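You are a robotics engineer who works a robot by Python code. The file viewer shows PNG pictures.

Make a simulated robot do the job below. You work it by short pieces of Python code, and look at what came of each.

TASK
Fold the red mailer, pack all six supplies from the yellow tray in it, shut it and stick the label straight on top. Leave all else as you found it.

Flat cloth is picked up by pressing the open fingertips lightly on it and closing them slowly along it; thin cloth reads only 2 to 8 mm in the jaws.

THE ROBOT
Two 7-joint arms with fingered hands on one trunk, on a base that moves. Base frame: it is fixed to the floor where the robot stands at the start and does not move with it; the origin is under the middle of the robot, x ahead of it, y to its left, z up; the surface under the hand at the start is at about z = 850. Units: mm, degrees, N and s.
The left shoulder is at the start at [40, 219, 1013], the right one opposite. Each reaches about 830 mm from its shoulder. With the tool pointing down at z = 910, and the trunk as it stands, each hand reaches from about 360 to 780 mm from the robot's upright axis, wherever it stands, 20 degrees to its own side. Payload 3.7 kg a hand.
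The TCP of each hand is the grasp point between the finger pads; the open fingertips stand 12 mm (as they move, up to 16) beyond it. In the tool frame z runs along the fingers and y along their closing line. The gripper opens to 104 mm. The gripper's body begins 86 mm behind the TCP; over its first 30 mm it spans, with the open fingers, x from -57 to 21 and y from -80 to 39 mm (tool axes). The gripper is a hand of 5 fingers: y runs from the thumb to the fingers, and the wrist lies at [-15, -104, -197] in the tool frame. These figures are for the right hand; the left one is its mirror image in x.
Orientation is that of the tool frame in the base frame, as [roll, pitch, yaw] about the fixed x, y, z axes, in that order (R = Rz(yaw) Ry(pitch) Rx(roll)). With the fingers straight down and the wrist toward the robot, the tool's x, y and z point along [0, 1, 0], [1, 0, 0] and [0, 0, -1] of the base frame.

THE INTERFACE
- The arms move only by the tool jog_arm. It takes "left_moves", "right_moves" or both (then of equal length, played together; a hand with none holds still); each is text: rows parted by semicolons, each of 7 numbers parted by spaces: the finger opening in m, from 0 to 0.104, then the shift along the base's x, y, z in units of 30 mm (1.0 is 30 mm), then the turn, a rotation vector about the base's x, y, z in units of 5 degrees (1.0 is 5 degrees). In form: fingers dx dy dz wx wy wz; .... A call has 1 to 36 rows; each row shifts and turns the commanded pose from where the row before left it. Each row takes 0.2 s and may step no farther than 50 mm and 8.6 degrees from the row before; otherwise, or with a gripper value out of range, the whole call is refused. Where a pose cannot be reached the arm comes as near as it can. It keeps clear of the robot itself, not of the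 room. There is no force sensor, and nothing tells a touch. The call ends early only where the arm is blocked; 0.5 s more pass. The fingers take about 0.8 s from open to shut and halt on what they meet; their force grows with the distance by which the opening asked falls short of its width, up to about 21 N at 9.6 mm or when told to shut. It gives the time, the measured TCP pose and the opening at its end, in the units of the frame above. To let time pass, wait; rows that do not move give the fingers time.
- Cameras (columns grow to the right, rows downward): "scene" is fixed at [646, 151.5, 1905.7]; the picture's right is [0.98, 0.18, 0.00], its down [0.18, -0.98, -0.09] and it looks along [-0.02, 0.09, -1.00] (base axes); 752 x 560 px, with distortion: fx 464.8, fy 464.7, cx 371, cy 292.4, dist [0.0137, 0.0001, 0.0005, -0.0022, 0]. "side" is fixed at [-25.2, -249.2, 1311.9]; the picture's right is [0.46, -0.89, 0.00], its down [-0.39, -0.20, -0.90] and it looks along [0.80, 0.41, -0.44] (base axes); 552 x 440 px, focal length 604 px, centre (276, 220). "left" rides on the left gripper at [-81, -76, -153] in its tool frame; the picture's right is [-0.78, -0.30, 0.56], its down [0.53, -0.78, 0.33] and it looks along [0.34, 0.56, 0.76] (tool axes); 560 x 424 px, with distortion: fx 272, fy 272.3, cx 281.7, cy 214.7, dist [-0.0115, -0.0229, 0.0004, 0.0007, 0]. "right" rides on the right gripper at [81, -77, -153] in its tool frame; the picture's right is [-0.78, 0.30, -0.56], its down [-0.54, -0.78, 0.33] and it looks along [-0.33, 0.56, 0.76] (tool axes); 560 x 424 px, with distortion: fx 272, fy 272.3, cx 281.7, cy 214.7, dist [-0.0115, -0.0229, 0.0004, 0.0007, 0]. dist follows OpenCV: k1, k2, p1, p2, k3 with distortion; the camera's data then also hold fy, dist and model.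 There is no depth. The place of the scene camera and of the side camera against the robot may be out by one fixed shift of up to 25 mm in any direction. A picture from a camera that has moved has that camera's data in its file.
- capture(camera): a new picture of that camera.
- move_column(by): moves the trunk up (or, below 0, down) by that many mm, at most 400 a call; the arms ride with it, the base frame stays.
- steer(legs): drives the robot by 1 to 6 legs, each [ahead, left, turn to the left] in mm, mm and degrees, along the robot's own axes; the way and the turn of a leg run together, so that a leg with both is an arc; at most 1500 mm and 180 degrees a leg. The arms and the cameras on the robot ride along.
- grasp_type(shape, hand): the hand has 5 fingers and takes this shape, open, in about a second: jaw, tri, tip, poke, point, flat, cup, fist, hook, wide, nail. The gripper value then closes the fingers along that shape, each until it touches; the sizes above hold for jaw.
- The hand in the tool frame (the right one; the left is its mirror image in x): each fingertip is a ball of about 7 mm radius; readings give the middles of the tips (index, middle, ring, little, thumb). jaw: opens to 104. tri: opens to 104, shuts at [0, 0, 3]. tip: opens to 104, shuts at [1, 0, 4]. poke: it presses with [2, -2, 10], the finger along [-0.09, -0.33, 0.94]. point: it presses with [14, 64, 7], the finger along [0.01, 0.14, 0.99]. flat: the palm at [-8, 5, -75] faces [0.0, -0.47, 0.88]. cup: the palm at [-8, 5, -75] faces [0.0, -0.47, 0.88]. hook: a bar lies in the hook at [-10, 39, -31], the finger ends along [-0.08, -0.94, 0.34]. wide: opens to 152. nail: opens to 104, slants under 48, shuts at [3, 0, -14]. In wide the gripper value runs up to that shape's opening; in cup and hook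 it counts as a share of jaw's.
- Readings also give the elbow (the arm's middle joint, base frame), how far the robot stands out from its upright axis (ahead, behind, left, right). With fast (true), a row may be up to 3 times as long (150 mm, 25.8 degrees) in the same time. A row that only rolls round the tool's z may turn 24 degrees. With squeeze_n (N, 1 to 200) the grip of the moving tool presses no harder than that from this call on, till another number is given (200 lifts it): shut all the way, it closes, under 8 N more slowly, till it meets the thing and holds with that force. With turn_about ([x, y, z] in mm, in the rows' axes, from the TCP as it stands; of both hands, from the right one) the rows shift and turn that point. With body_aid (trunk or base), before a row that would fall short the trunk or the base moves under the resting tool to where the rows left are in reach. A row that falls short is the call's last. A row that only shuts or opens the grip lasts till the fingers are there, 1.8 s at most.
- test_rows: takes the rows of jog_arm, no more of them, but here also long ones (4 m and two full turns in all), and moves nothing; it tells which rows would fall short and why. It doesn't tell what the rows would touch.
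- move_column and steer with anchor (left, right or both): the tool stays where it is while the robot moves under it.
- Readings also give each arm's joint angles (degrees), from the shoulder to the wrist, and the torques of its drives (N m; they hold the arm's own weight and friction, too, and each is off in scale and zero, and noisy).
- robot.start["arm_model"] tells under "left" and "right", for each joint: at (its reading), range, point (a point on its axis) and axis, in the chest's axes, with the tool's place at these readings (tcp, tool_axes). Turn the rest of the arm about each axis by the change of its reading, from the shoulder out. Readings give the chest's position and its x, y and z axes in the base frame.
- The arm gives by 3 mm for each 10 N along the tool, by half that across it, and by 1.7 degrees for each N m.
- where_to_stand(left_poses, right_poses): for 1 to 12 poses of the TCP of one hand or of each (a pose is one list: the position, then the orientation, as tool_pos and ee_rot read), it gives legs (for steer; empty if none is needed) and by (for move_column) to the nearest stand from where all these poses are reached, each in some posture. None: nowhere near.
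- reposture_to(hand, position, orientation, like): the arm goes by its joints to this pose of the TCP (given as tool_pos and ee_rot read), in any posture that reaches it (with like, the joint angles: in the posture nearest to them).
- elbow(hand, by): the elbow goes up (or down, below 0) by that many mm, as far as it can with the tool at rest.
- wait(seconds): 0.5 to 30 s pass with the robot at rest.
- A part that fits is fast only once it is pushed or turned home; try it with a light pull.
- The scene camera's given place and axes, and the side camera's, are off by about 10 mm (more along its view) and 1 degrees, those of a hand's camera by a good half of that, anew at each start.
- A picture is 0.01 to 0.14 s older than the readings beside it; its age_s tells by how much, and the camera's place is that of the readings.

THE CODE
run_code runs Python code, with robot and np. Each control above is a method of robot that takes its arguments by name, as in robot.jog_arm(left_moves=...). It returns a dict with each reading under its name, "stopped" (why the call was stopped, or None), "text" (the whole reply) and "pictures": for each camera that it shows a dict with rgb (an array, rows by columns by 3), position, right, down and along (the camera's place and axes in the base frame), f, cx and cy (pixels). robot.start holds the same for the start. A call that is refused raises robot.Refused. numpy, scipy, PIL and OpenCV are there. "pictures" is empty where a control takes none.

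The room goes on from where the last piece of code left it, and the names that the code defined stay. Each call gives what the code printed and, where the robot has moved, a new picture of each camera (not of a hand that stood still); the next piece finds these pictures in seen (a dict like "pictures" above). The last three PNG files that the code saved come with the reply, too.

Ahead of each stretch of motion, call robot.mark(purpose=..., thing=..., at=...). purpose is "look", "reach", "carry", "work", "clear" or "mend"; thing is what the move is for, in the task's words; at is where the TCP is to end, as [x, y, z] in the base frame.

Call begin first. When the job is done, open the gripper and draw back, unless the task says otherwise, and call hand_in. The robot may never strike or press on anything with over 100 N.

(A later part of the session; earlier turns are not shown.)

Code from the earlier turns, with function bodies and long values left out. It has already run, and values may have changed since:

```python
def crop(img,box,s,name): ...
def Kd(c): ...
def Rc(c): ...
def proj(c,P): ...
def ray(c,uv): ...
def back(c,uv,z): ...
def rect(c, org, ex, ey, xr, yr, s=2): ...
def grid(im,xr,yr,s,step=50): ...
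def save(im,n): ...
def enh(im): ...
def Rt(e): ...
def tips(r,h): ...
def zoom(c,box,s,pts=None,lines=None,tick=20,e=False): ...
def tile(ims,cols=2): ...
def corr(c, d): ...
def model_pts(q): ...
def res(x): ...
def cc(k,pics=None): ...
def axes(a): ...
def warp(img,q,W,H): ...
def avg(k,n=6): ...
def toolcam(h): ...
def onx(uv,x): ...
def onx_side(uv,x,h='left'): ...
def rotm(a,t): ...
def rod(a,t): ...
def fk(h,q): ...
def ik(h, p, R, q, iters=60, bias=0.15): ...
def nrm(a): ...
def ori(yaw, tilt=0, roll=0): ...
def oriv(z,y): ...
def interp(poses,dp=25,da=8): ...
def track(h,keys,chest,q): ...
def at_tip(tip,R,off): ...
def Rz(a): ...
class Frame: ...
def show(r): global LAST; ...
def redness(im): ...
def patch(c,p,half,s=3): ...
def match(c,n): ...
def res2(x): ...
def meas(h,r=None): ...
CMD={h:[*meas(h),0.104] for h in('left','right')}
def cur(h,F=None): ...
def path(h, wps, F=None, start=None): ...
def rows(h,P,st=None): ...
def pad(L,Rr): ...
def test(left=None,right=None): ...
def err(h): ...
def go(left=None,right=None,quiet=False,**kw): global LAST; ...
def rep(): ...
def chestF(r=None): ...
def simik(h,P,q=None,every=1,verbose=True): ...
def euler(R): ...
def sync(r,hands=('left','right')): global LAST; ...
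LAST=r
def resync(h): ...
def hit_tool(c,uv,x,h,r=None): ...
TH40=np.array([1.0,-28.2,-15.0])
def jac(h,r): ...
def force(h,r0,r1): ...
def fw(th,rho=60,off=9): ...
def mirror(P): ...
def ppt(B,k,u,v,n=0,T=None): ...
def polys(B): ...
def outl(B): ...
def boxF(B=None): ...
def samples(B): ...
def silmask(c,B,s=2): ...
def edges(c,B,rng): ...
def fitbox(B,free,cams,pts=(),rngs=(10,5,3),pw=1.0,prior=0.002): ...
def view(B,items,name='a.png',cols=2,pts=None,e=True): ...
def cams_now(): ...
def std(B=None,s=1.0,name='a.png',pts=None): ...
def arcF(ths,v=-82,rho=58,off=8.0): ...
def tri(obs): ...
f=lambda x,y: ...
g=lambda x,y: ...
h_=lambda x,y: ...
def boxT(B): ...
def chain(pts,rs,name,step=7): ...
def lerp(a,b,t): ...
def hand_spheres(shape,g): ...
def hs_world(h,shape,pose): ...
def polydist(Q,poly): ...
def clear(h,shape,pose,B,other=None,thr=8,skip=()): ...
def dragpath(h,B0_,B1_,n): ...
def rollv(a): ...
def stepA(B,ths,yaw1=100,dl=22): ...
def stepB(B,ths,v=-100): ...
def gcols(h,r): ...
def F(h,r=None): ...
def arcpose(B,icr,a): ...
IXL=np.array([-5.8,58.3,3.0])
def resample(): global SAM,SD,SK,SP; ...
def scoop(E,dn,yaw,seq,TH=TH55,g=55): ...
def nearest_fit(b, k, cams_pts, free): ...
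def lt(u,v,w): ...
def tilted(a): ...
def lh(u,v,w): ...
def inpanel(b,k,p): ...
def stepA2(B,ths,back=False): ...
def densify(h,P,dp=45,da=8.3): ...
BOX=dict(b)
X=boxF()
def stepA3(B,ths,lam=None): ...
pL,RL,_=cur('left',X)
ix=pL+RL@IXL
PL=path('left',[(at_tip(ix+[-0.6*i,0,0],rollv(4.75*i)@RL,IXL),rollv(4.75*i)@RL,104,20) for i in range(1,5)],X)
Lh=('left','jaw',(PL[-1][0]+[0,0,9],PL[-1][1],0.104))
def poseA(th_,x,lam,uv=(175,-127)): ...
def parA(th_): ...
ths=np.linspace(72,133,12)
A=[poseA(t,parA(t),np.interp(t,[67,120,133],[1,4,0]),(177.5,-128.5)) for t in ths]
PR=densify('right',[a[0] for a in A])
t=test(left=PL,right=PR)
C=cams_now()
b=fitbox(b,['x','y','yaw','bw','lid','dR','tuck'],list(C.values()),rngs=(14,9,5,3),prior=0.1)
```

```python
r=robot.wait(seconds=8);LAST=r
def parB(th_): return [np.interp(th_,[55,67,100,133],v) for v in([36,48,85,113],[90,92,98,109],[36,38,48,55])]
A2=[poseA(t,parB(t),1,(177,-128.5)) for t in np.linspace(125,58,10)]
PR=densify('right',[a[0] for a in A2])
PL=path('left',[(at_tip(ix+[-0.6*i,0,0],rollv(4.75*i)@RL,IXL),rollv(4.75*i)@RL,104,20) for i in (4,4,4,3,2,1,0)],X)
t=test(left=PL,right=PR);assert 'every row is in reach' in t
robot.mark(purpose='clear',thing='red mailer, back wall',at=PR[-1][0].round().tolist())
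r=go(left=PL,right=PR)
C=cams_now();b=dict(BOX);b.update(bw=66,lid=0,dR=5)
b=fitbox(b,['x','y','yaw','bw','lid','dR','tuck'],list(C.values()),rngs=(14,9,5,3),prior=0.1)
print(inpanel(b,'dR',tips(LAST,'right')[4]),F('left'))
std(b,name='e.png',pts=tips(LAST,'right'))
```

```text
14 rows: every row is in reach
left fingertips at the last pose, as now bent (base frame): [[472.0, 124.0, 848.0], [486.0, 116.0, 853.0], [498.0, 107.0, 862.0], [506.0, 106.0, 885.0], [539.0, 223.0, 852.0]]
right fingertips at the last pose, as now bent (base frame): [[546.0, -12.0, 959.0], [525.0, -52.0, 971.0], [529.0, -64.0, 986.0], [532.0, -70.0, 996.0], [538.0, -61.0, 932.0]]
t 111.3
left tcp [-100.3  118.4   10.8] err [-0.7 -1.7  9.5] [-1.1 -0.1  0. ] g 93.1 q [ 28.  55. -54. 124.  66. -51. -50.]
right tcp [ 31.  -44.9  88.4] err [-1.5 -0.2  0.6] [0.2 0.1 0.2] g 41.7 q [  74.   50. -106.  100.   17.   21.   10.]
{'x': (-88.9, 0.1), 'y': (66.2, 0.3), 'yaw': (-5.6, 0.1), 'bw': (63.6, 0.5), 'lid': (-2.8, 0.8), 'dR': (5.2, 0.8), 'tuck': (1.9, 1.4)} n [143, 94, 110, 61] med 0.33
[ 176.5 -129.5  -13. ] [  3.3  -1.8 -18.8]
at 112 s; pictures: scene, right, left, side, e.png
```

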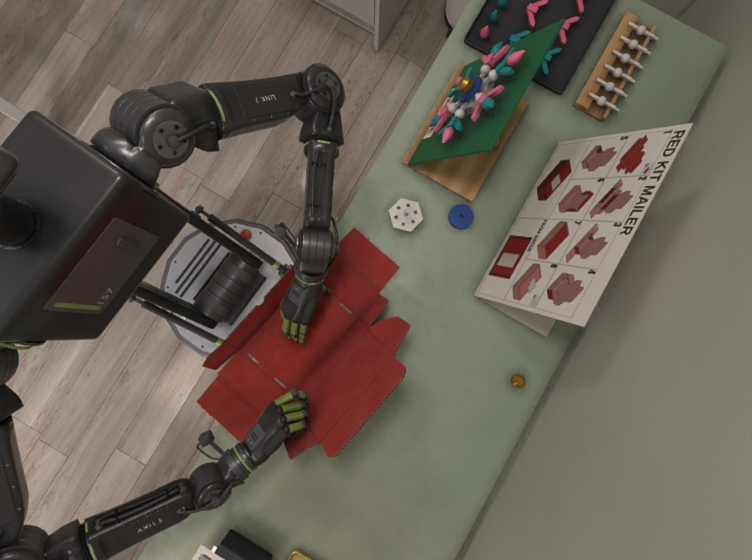

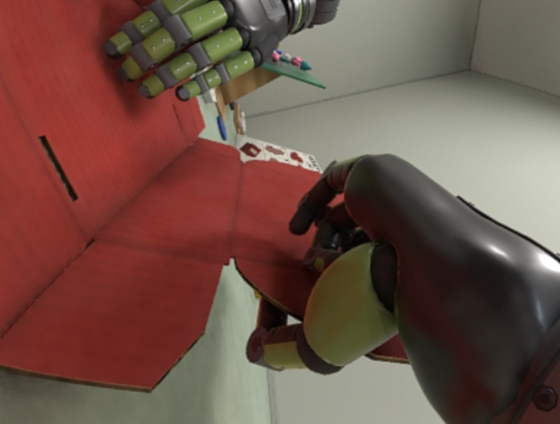

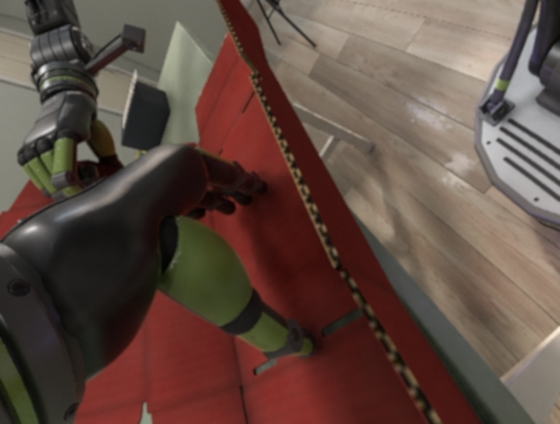

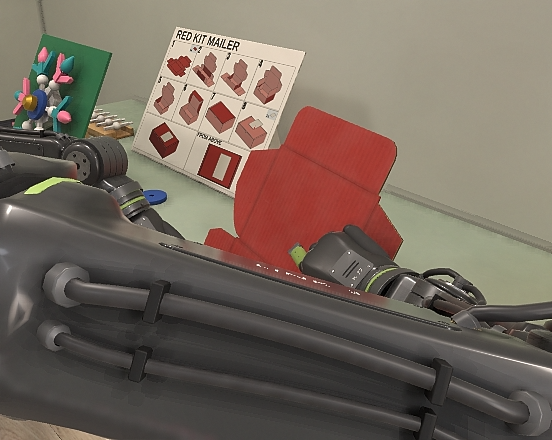

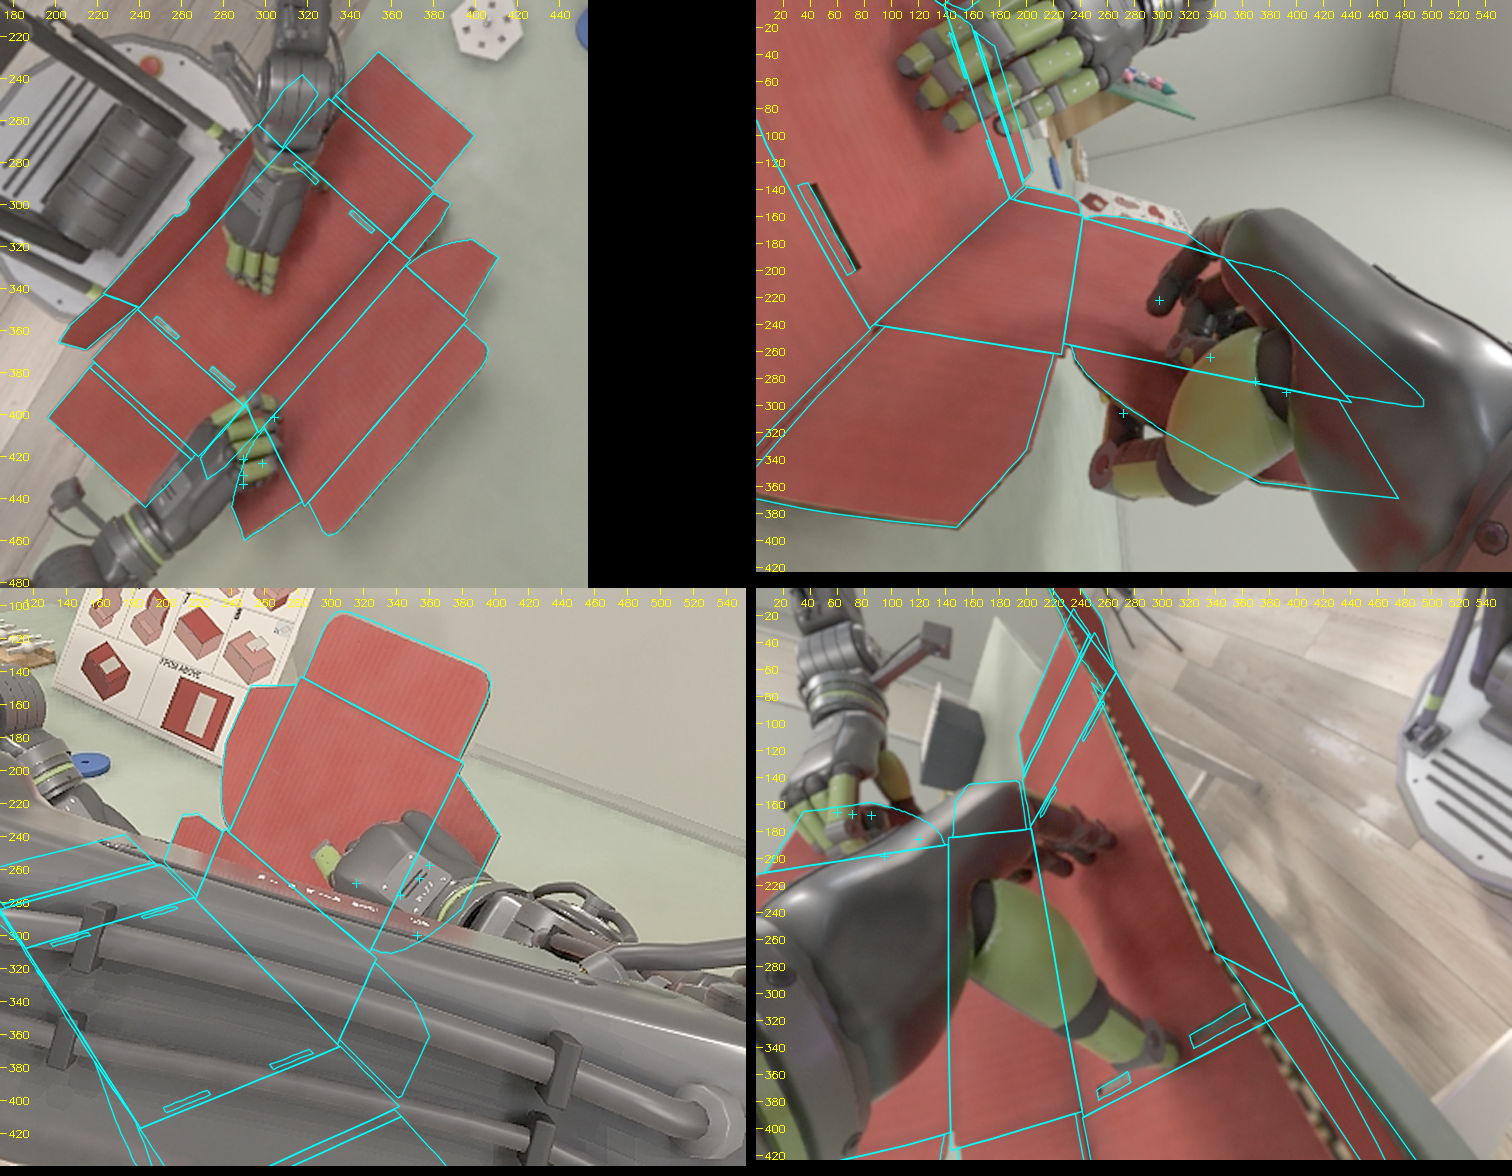

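```python
BOX.update(x=b['x'],y=b['y'],yaw=b['yaw'],bw=63.3,lid=-2,dR=4,tuck=0);X=boxF()
Lh=('left','jaw',(*meas('left'),0.104))
def P_(p,R,off,g): return (X.w(at_tip(p,R,off)),X.R@R,g/1000)
seq=[]
Re=lambda ro,ya,ti:rollv(ro)@ori(ya,ti)
for uv,ro in(((163,-160),36),((138,-176),33),((117,-174),30)):
    seq.append((P_(X.l(ppt(BOX,'bw',*uv,-13)),Re(ro,90,36),TH40,40),dict(BOX)))
for be in (8,25,42,59,76,93,108,120,130):
    bb=dict(BOX);bb['eBR']=be;bb['bw']=63.3-6*max(0,be-90)/40
    seq.append((P_(X.l(ppt(bb,'eBR',77.2+38,-115.7-56,-9)),Re(30+4*be/130,90,36),TH40,40),bb))
npk=len(seq)
for be in (112,92,72,52):
    bb=dict(BOX);bb['eBR']=be;bb['bw']=60
    seq.append((P_(X.l(ppt(bb,'eBR',77.2+38,-115.7-56,-9)),Re(30,90,36),TH40,40),bb))
for P,bb in seq: print(round(bb['eBR']),X.l(P[0]+P[1]@TH40).round(),clear('right','nail',P,bb,Lh,skip=('thtip',)))
PR=[s[0] for s in seq];o=simik('right',PR,every=5);t=test(right=densify('right',PR))
```

```text
0 [ 127. -160.   72.] {'dR': (-4, 'lit2')}
0 [ 116. -176.   50.] {'eBR': (5, 'th2'), 'dR': (-3, 'lit1')}
0 [ 107. -174.   31.] {'eBR': (-1, 'mid2'), 'dR': (-1, 'lit1')}
8 [  95. -172.   35.] {'eBR': (1, 'th2')}
25 [  80. -170.   42.] {'eBR': (3, 'th2')}
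42 [  67. -163.   49.] {'eBR': (5, 'th2')}
59 [  56. -152.   55.] {'eBR': (6, 'th2')}
76 [  48. -138.   59.] {'eBR': (6, 'th2')}
93 [  44. -122.   61.] {'eBR': (6, 'th2')}
108 [  47. -107.   62.] {'eBR': (5, 'th2')}
120 [ 52. -95.  61.] {'eBR': (5, 'th2')}
130 [ 57. -87.  60.] {'eBR': (4, 'th2')}
112 [  48. -103.   62.] {'eBR': (5, 'th2')}
92 [  47. -123.   63.] {'eBR': (6, 'th2')}
72 [  52. -142.   60.] {'eBR': (6, 'th2')}
52 [  63. -157.   54.] {'eBR': (5, 'th2')}
0 [ 24. -74.  76.] [  69.   54. -101.   99.    4.   24.   22.] 0.0 0.0 [-221. -462.  293.] [ -41. -269.  165.]
5 [-37. -71.  54.] [ 50.  58. -84. 108. -19.  21.  40.] 0.0 0.0 [-268. -478.  253.] [ -94. -267.  145.]
10 [-45.  -2.  66.] [ 52.  50. -87. 112. -32.   8.  53.] 0.0 0.0 [-235. -448.  238.] [-107. -198.  156.]
15 [-40. -65.  58.] [ 43.  57. -74. 109. -34.  22.  55.] 0.0 0.0 [-277. -474.  236.] [ -95. -261.  151.]
16 rows: every row is in reach
right fingertips at the last pose, as now bent (base frame): [[475.0, 0.0, 932.0], [456.0, -42.0, 943.0], [461.0, -54.0, 956.0], [465.0, -62.0, 965.0], [463.0, -48.0, 902.0]]
at 114 s; pictures: scene, side
```

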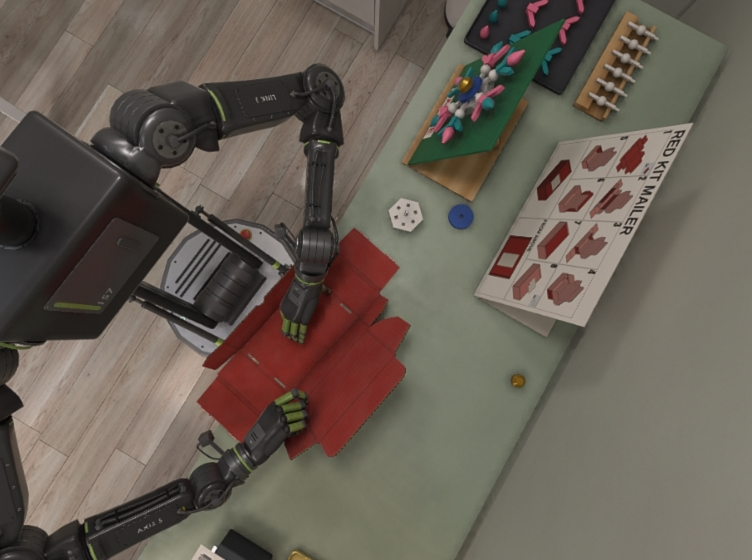

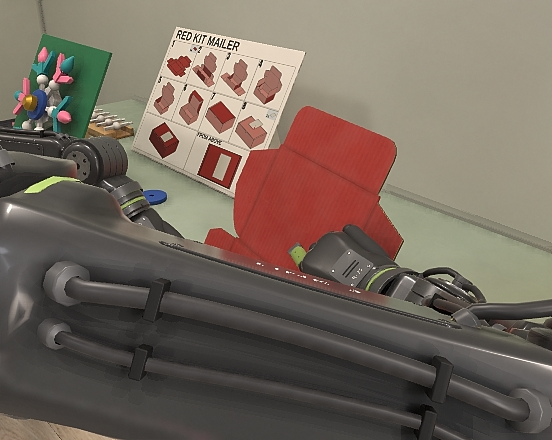

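```python
import inspect
C=cams_now(); std(BOX,1.0,'c1.png')
X=boxF()
rep()
for i,(p,R,g) in enumerate(PR):
    print(i, X.l(p).round(1), np.round((X.R.T@R)[:,2],2), np.round((X.R.T@R)[:,1],2), g)
print(seq[:3] if 'seq' in globals() else None)
```

```text
t 111.3
left tcp [-100.3  118.4   10.8] err [-0.7 -1.7  9.5] [-1.1 -0.1  0. ] g 93.1 q [ 28.  55. -54. 124.  66. -51. -50.]
right tcp [ 31.  -44.9  88.4] err [-1.5 -0.2  0.6] [0.2 0.1 0.2] g 41.7 q [  74.   50. -106.  100.   17.   21.   10.]
0 [ 125.6 -128.4   76.5] [ 0.48  0.59 -0.65] [-0.35  0.81  0.48] 0.04
1 [ 114.6 -144.4   54.2] [ 0.44  0.59 -0.68] [-0.32  0.81  0.49] 0.04
2 [ 105.3 -142.4   35.6] [ 0.4   0.59 -0.7 ] [-0.29  0.81  0.51] 0.04
3 [  93.9 -140.8   39.3] [ 0.41  0.59 -0.7 ] [-0.3   0.81  0.51] 0.04
4 [  79.  -138.6   46.7] [ 0.41  0.59 -0.7 ] [-0.3   0.81  0.51] 0.04
5 [  65.3 -131.7   53.6] [ 0.42  0.59 -0.69] [-0.31  0.81  0.5 ] 0.04
6 [  54.  -120.6   59.2] [ 0.43  0.59 -0.69] [-0.31  0.81  0.5 ] 0.04
7 [  46.1 -106.3   63.2] [ 0.43  0.59 -0.68] [-0.31  0.81  0.5 ] 0.04
8 [ 42.8 -90.1  65.3] [ 0.44  0.59 -0.68] [-0.32  0.81  0.49] 0.04
9 [ 45.4 -75.3  66.4] [ 0.44  0.59 -0.68] [-0.32  0.81  0.49] 0.04
10 [ 49.9 -63.9  65.7] [ 0.45  0.59 -0.67] [-0.33  0.81  0.49] 0.04
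11 [ 55.1 -55.   64. ] [ 0.45  0.59 -0.67] [-0.33  0.81  0.49] 0.04
12 [ 47.  -71.4  66.4] [ 0.4   0.59 -0.7 ] [-0.29  0.81  0.51] 0.04
13 [ 46.1 -91.1  66.9] [ 0.4   0.59 -0.7 ] [-0.29  0.81  0.51] 0.04
14 [  51.1 -109.9   64. ] [ 0.4   0.59 -0.7 ] [-0.29  0.81  0.51] 0.04
15 [  61.4 -125.6   58. ] [ 0.4   0.59 -0.7 ] [-0.29  0.81  0.51] 0.04
[((array([534.36, -56.69, 926.49]), array([[-0.69,  0.12,  0.71],
       [ 0.42,  0.87,  0.26],
       [-0.59,  0.48, -0.65]]), 0.04), {'fw': np.float64(69.06576549012486), 'bw': 63.3, 'lid': -2, 'tuck': 0, 'eFL': np.float64(-8.904382833272198), 'eBL': 0.0, 'dL': 0.0, 'oL': 0, 'sL': 0.0, 'iL': 0.0, 'eFR': np.float64(-9.046169237984722), 'eBR': 0.0, 'dR': 4, 'oR': 0, 'sR': 0.0, 'iR': 0.0, 'x': np.float64(-88.87091185083986), 'y': np.float64(66.20271851926036), 'yaw': np.float64(-5.553618917039647), 'z': 0.0, 'rx': 0.0, 'ry': 0.0}), ((array([516.64, -64.65, 904.24]), array([[-0.72,  0.15,  0.68],
       [ 0.44,  0.86,  0.27],
       [-0.54,  0.49, -0.68]]), 0.04), {'fw': np.float64(69.06576549012486), 'bw': 63.3, 'lid': -2, 'tuck': 0, 'eFL': np.float64(-8.904382833272198), 'eBL': 0.0, 'dL': 0.0, 'oL': 0, 'sL': 0.0, 'iL': 0.0, 'eFR': np.float64(-9.046169237984722), 'eBR': 0.0, 'dR': 4, 'oR': 0, 'sR': 0.0, 'iR': 0.0, 'x': np.float64(-88.87091185083986), 'y': np.float64(66.20271851926036), 'yaw': np.float64(-5.553618917039647), 'z': 0.0, 'rx': 0.0, 'ry': 0.0}), ((array([509.81, -58.16, 885.56]), array([[-0.74,  0.17,  0.65],
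       [ 0.45,  0.84,  0.29],
       [-0.5 ,  0.51, -0.7 ]]), 0.04), {'fw': np.float64(69.06576549012486), 'bw': 63.3, 'lid': -2, 'tuck': 0, 'eFL': np.float64(-8.904382833272198), 'eBL': 0.0, 'dL': 0.0, 'oL': 0, 'sL': 0.0, 'iL': 0.0, 'eFR': np.float64(-9.046169237984722), 'eBR': 0.0, 'dR': 4, 'oR': 0, 'sR': 0.0, 'iR': 0.0, 'x': np.float64(-88.87091185083986), 'y': np.float64(66.20271851926036), 'yaw': np.float64(-5.553618917039647), 'z': 0.0, 'rx': 0.0, 'ry': 0.0})]
at 116 s; pictures: c1.png
```

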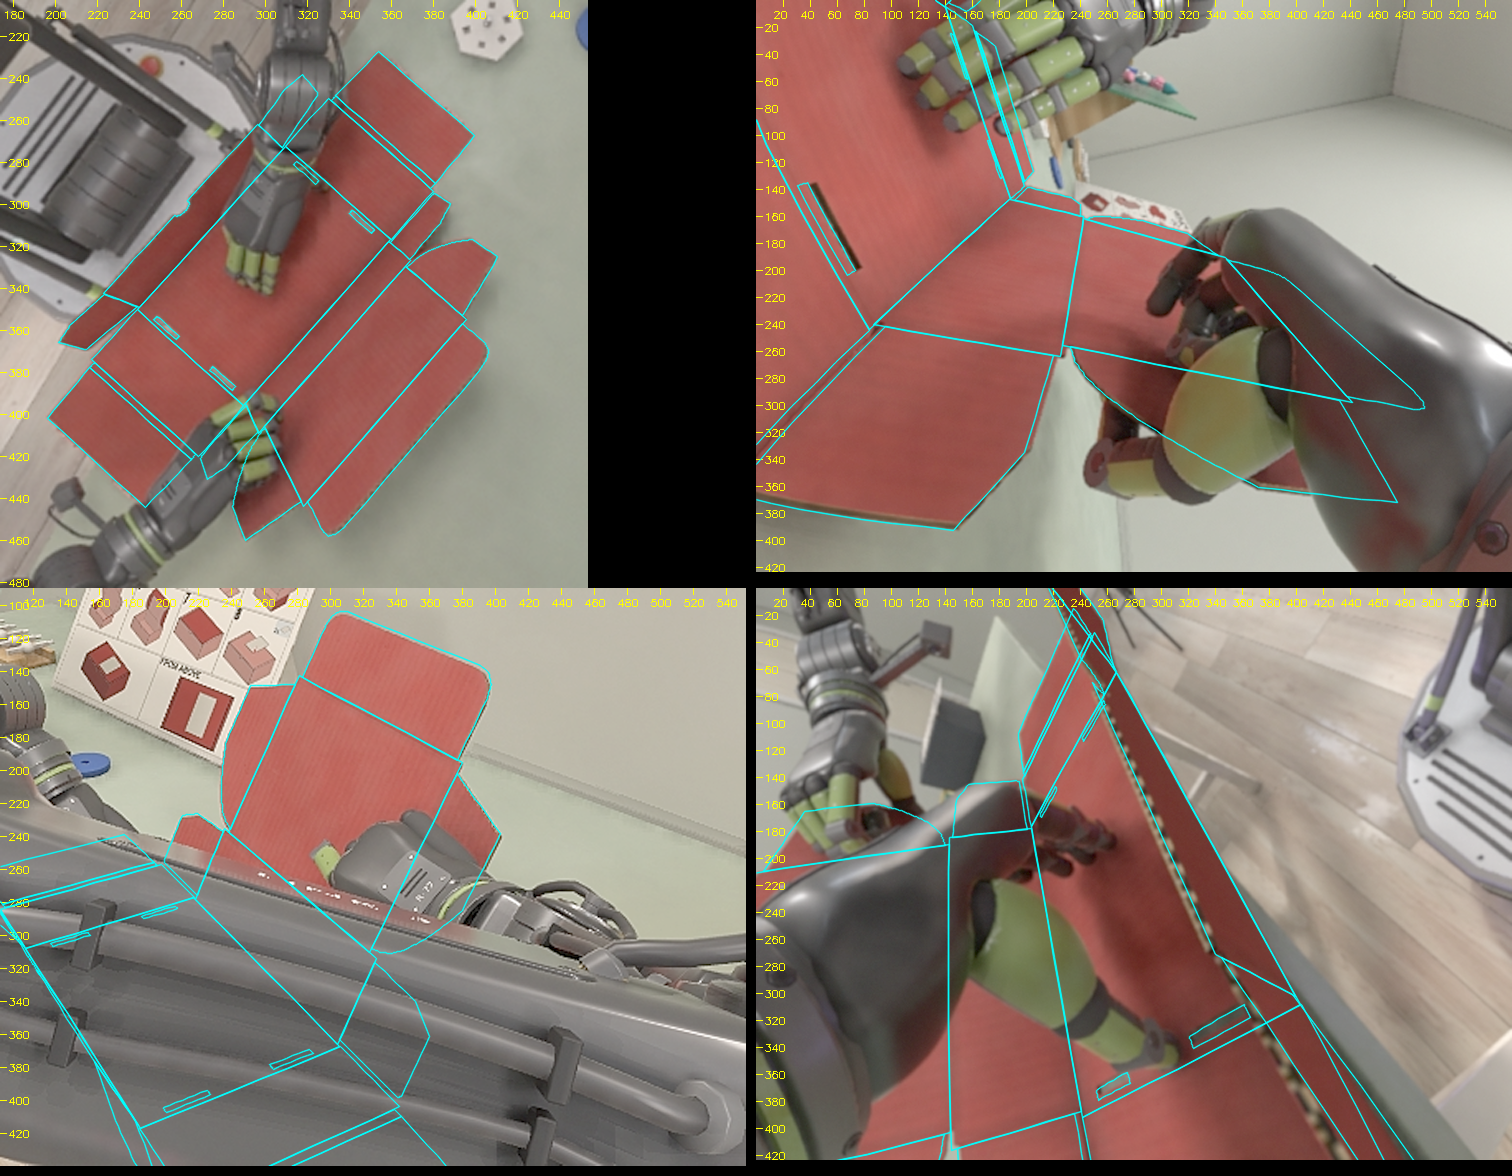

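```python
LH=('left','jaw',(*meas('left'),0.104))
for i,(pose,B) in enumerate(seq):
    th=pose[0]+pose[1]@TH40
    print(i, round(B['eBR']), X.l(th).round(1), inpanel(B,'eBR',th).round(1) if True else '', clear('right','nail',pose,B,other=LH,thr=5))
```

```text
0 0 [ 127.4 -160.    72.3] [ 163. -160.  -13.] {'dR': (-4, 'lit2')}
1 0 [ 116.1 -176.    50. ] [ 138. -176.  -13.] {'eBR': (4, 'thtip'), 'dR': (-3, 'lit1')}
2 0 [ 106.7 -174.    31.2] [ 117. -174.  -13.] {'eBR': (-1, 'mid2'), 'dR': (-1, 'lit1')}
3 8 [  95.3 -172.4   34.9] [ 115.2 -171.7   -9. ] {'eBR': (0, 'thtip')}
4 25 [  80.4 -170.3   42.4] [ 115.2 -171.7   -9. ] {'eBR': (0, 'thtip')}
5 42 [  66.8 -163.3   49.3] [ 115.2 -171.7   -9. ] {'eBR': (0, 'thtip')}
6 59 [  55.5 -152.3   54.9] [ 115.2 -171.7   -9. ] {'eBR': (0, 'thtip')}
7 76 [  47.7 -138.    58.9] [ 115.2 -171.7   -9. ] {'eBR': (0, 'thtip')}
8 93 [  44.4 -121.8   61. ] [ 115.2 -171.7   -9. ] {'eBR': (0, 'thtip')}
9 108 [  47.  -107.    62.1] [ 115.2 -171.7   -9. ] {'eBR': (0, 'thtip')}
10 120 [ 51.6 -95.5  61.5] [ 115.2 -171.7   -9. ] {'eBR': (0, 'thtip')}
11 130 [ 56.8 -86.6  59.8] [ 115.2 -171.7   -9. ] {'eBR': (0, 'thtip')}
12 112 [  48.3 -103.1   62.1] [ 115.2 -171.7   -9. ] {'eBR': (0, 'thtip')}
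13 92 [  47.5 -122.7   62.5] [ 115.2 -171.7   -9. ] {'eBR': (0, 'thtip')}
14 72 [  52.5 -141.6   59.6] [ 115.2 -171.7   -9. ] {'eBR': (0, 'thtip')}
15 52 [  62.8 -157.3   53.7] [ 115.2 -171.7   -9. ] {'eBR': (0, 'thtip')}
at 116 s; pictures: none, as the robot has not moved
```

```python
for i in range(4):
    pose,B=seq[i]; th=pose[0]+pose[1]@TH40
    for da in (0,4,8,12):
        R=X.R@rollv(da)@X.R.T@pose[1]
        ps=(th-R@TH40,R,0.04)
        print(i,da,clear('right','nail',ps,B,other=LH,thr=6))
print(clear('right','nail',tuple(CMD['right']),BOX,other=LH,thr=6))
```

```text
0 0 {'dR': (-4, 'lit2')}
0 4 {'dR': (0, 'lit2')}
0 8 {'dR': (2, 'ring2')}
0 12 {'dR': (5, 'ring2')}
1 0 {'eBR': (4, 'thtip'), 'dR': (-3, 'lit1')}
1 4 {'eBR': (4, 'thtip'), 'dR': (1, 'lit1')}
1 8 {'eBR': (4, 'thtip'), 'dR': (6, 'lit1')}
1 12 {'eBR': (4, 'thtip')}
2 0 {'eBR': (-1, 'mid2'), 'dR': (-1, 'lit1')}
2 4 {'eBR': (1, 'mid2'), 'dR': (3, 'lit1')}
2 8 {'eBR': (3, 'mid2')}
2 12 {'eBR': (4, 'th1')}
3 0 {'eBR': (0, 'thtip')}
3 4 {'eBR': (0, 'thtip')}
3 8 {'eBR': (0, 'thtip')}
3 12 {'eBR': (0, 'thtip')}
{'lid': (5, 'mid2'), 'dR': (-2, 'th1')}
at 116 s; pictures: none, as the robot has not moved
```

```python
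PR2=[]
for i,(pose,B) in enumerate(seq):
    th=pose[0]+pose[1]@TH40
    da=[5,6,7,5,3,1][i] if i<6 else 0
    R=X.R@rollv(da)@X.R.T@pose[1]
    PR2.append((th-R@TH40,R,0.04))
P=densify('right',PR2[:12])
t=test(right=P)
if 'every row is in reach' in t:
    robot.mark(purpose='work',thing='back right ear of the red mailer',at=list(P[-1][0].round()))
    go(right=P)
    print(F('right'),F('left'))
    C=cams_now(); B=dict(BOX,eBR=130); std(B,1.0,'c2.png')
```

```text
12 rows: every row is in reach
right fingertips at the last pose, as now bent (base frame): [[505.0, 64.0, 937.0], [485.0, 23.0, 949.0], [489.0, 11.0, 962.0], [493.0, 4.0, 972.0], [494.0, 16.0, 908.0]]
t 121.4
left tcp [-100.6  118.5   10.7] err [-0.9 -1.6  9.4] [-1.2 -0.1  0.3] g 95.0 q [ 27.  55. -54. 124.  66. -51. -50.]
right tcp [-40.5   5.9  63.2] err [-1.1 -0.2 -0.8] [-0.  -0.1 -0. ] g 41.4 q [ 61.  48. -98. 111.  18.   7.   5.]
[ 1.3  3.6 -4.1] [  2.6  -0.7 -17.6]
at 122 s; pictures: scene, right, side, c2.png
```

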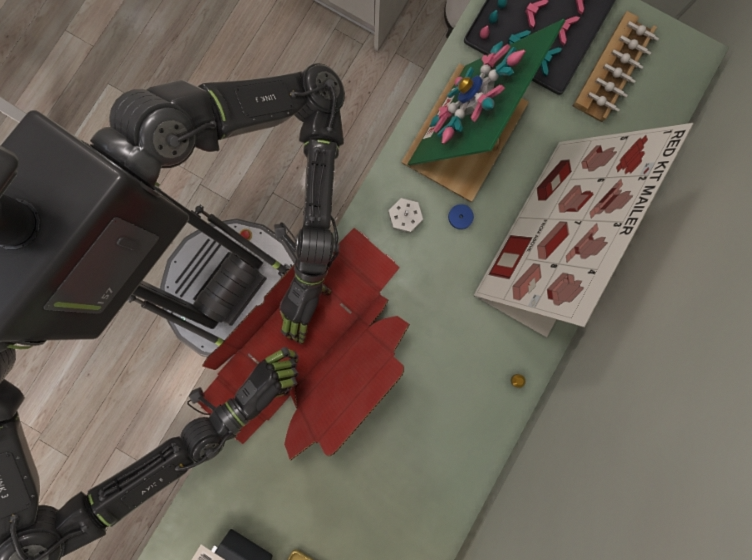

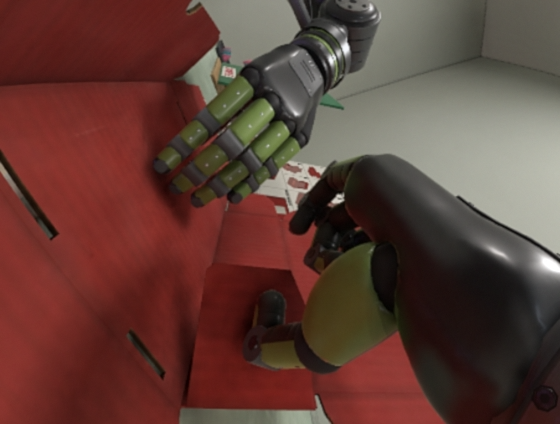

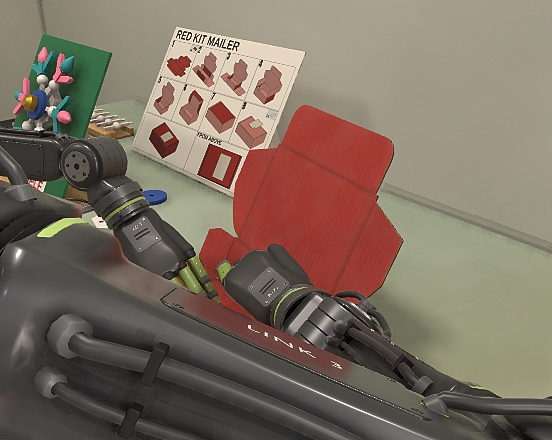

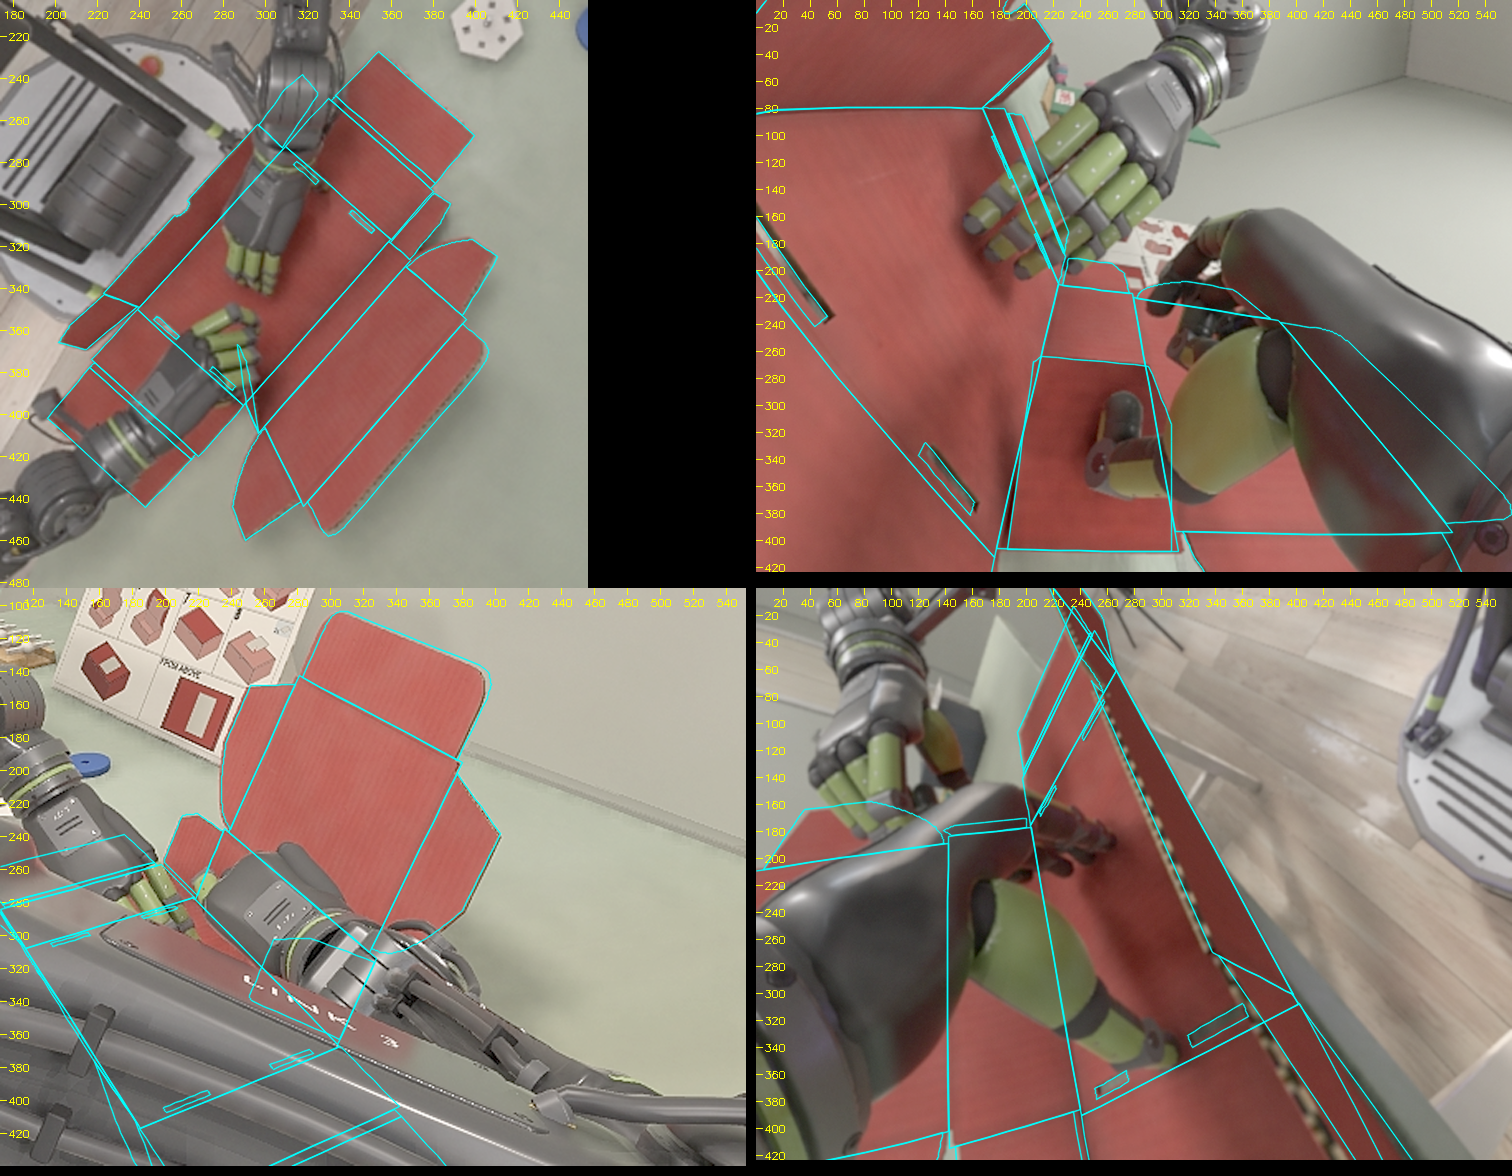

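```python
B=fitbox(dict(BOX,eBR=130),['x','y','yaw','fw','bw','lid','eBR'],[C['scene'],C['right'],C['side']],rngs=(6,4,3))
B1=B
LH=('left','jaw',(*meas('left'),0.104))
R0=X.R.T@CMD['right'][1]
for e in (130,142,154,166):
    b=dict(B1,eBR=e)
    for s in (171.7,163):
      for h in (115,122):
        th=ppt(b,'eBR',h,-s,-9)
        for da in (0,8):
            R=X.R@rollv(da)@R0
            print(e,s,h,da,X.l(th).round(),clear('right','nail',(th-R@TH40,R,0.04),b,other=LH,thr=5))
```

```text
{'x': (-90.0, 0.3), 'y': (65.4, 0.2), 'yaw': (-5.5, 0.1), 'fw': (70.8, 0.5), 'bw': (63.3, 0.4), 'lid': (-0.7, 0.6), 'eBR': (115.0, 5.2)} n [176, 63, 103] med 0.32
130 171.7 115 0 [ 50. -88.  57.] {'eBR': (0, 'thtip')}
130 171.7 115 8 [ 50. -88.  57.] {'eBR': (0, 'thtip')}
130 171.7 122 0 [ 53. -88.  63.] {'eBR': (0, 'thtip')}
130 171.7 122 8 [ 53. -88.  63.] {'eBR': (0, 'thtip')}
130 163 115 0 [ 56. -93.  54.] {'eBR': (0, 'thtip')}
130 163 115 8 [ 56. -93.  54.] {'eBR': (0, 'thtip')}
130 163 122 0 [ 59. -93.  60.] {'eBR': (0, 'thtip')}
130 163 122 8 [ 59. -93.  60.] {'eBR': (0, 'thtip')}
142 171.7 115 0 [ 56. -78.  54.] {'eBR': (0, 'thtip')}
142 171.7 115 8 [ 56. -78.  54.] {'eBR': (0, 'thtip')}
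142 171.7 122 0 [ 59. -78.  60.] {'eBR': (0, 'thtip')}
142 171.7 122 8 [ 59. -78.  60.] {'eBR': (0, 'thtip')}
142 163 115 0 [ 61. -85.  52.] {'eBR': (0, 'thtip')}
142 163 115 8 [ 61. -85.  52.] {'eBR': (0, 'thtip')}
142 163 122 0 [ 64. -85.  58.] {'eBR': (0, 'thtip')}
142 163 122 8 [ 64. -85.  58.] {'eBR': (0, 'thtip')}
154 171.7 115 0 [ 64. -70.  50.] {'eBR': (0, 'thtip')}
154 171.7 115 8 [ 64. -70.  50.] {'eBR': (0, 'thtip')}
154 171.7 122 0 [ 67. -70.  56.] {'eBR': (0, 'thtip')}
154 171.7 122 8 [ 67. -70.  56.] {'eBR': (0, 'thtip')}
154 163 115 0 [ 68. -78.  48.] {'eBR': (0, 'thtip')}
154 163 115 8 [ 68. -78.  48.] {'eBR': (0, 'thtip')}
154 163 122 0 [ 71. -78.  54.] {'eBR': (0, 'thtip')}
154 163 122 8 [ 71. -78.  54.] {'eBR': (0, 'thtip')}
166 171.7 115 0 [ 73. -64.  45.] {'eBR': (0, 'th2')}
166 171.7 115 8 [ 73. -64.  45.] {'eBR': (0, 'th2')}
166 171.7 122 0 [ 77. -64.  52.] {'eBR': (0, 'th2')}
166 171.7 122 8 [ 77. -64.  52.] {'eBR': (0, 'th2')}
166 163 115 0 [ 75. -73.  44.] {'eBR': (0, 'th2')}
166 163 115 8 [ 75. -73.  44.] {'eBR': (0, 'th2')}
166 163 122 0 [ 78. -73.  51.] {'eBR': (0, 'th2')}
166 163 122 8 [ 78. -73.  51.] {'eBR': (0, 'th2')}
at 122 s; pictures: none, as the robot has not moved
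```

```python
BOX.update({k:B1[k] for k in ('x','y','yaw','fw','bw','lid')}); BOX['eBR']=130; X=boxF()
R=CMD['right'][1]
P=[]
for e,bw in ((143,63),(155,62.5),(166,62)):
    b=dict(BOX,eBR=e,bw=bw); th=ppt(b,'eBR',115,-171.7,-9); P.append((th-R@TH40,R,0.04))
P=densify('right',P)
t=test(right=P)
if 'every row is in reach' in t:
    robot.mark(purpose='work',thing='back right ear of the red mailer',at=list(P[-1][0].round()))
    go(right=P); print(F('right'))
    C=cams_now(); B=fitbox(dict(BOX,eBR=162),['bw','lid'],[C['scene'],C['side']],rngs=(12,6,3)); std(B,1.0,'c3.png')
```

```text
3 rows: every row is in reach
right fingertips at the last pose, as now bent (base frame): [[531.0, 74.0, 922.0], [511.0, 33.0, 934.0], [516.0, 21.0, 948.0], [519.0, 14.0, 958.0], [522.0, 26.0, 894.0]]
t 124.7
left tcp [-100.3  118.5   10.8] err [-0.7 -1.6  9.5] [-1.2 -0.1  0.3] g 94.8 q [ 28.  55. -54. 124.  66. -51. -49.]
right tcp [-20.2  27.4  49. ] err [-0.4  0.8 -0.6] [-0.1  0.   0.1] g 42.1 q [ 61.  42. -98. 104.  18.   8.   6.]
[ 0.9  3.8 -4.2]
{'bw': (56.1, 0.6), 'lid': (-1.1, 0.8)} n [165, 104] med 0.34
at 125 s; pictures: scene, right, side, c3.png
```

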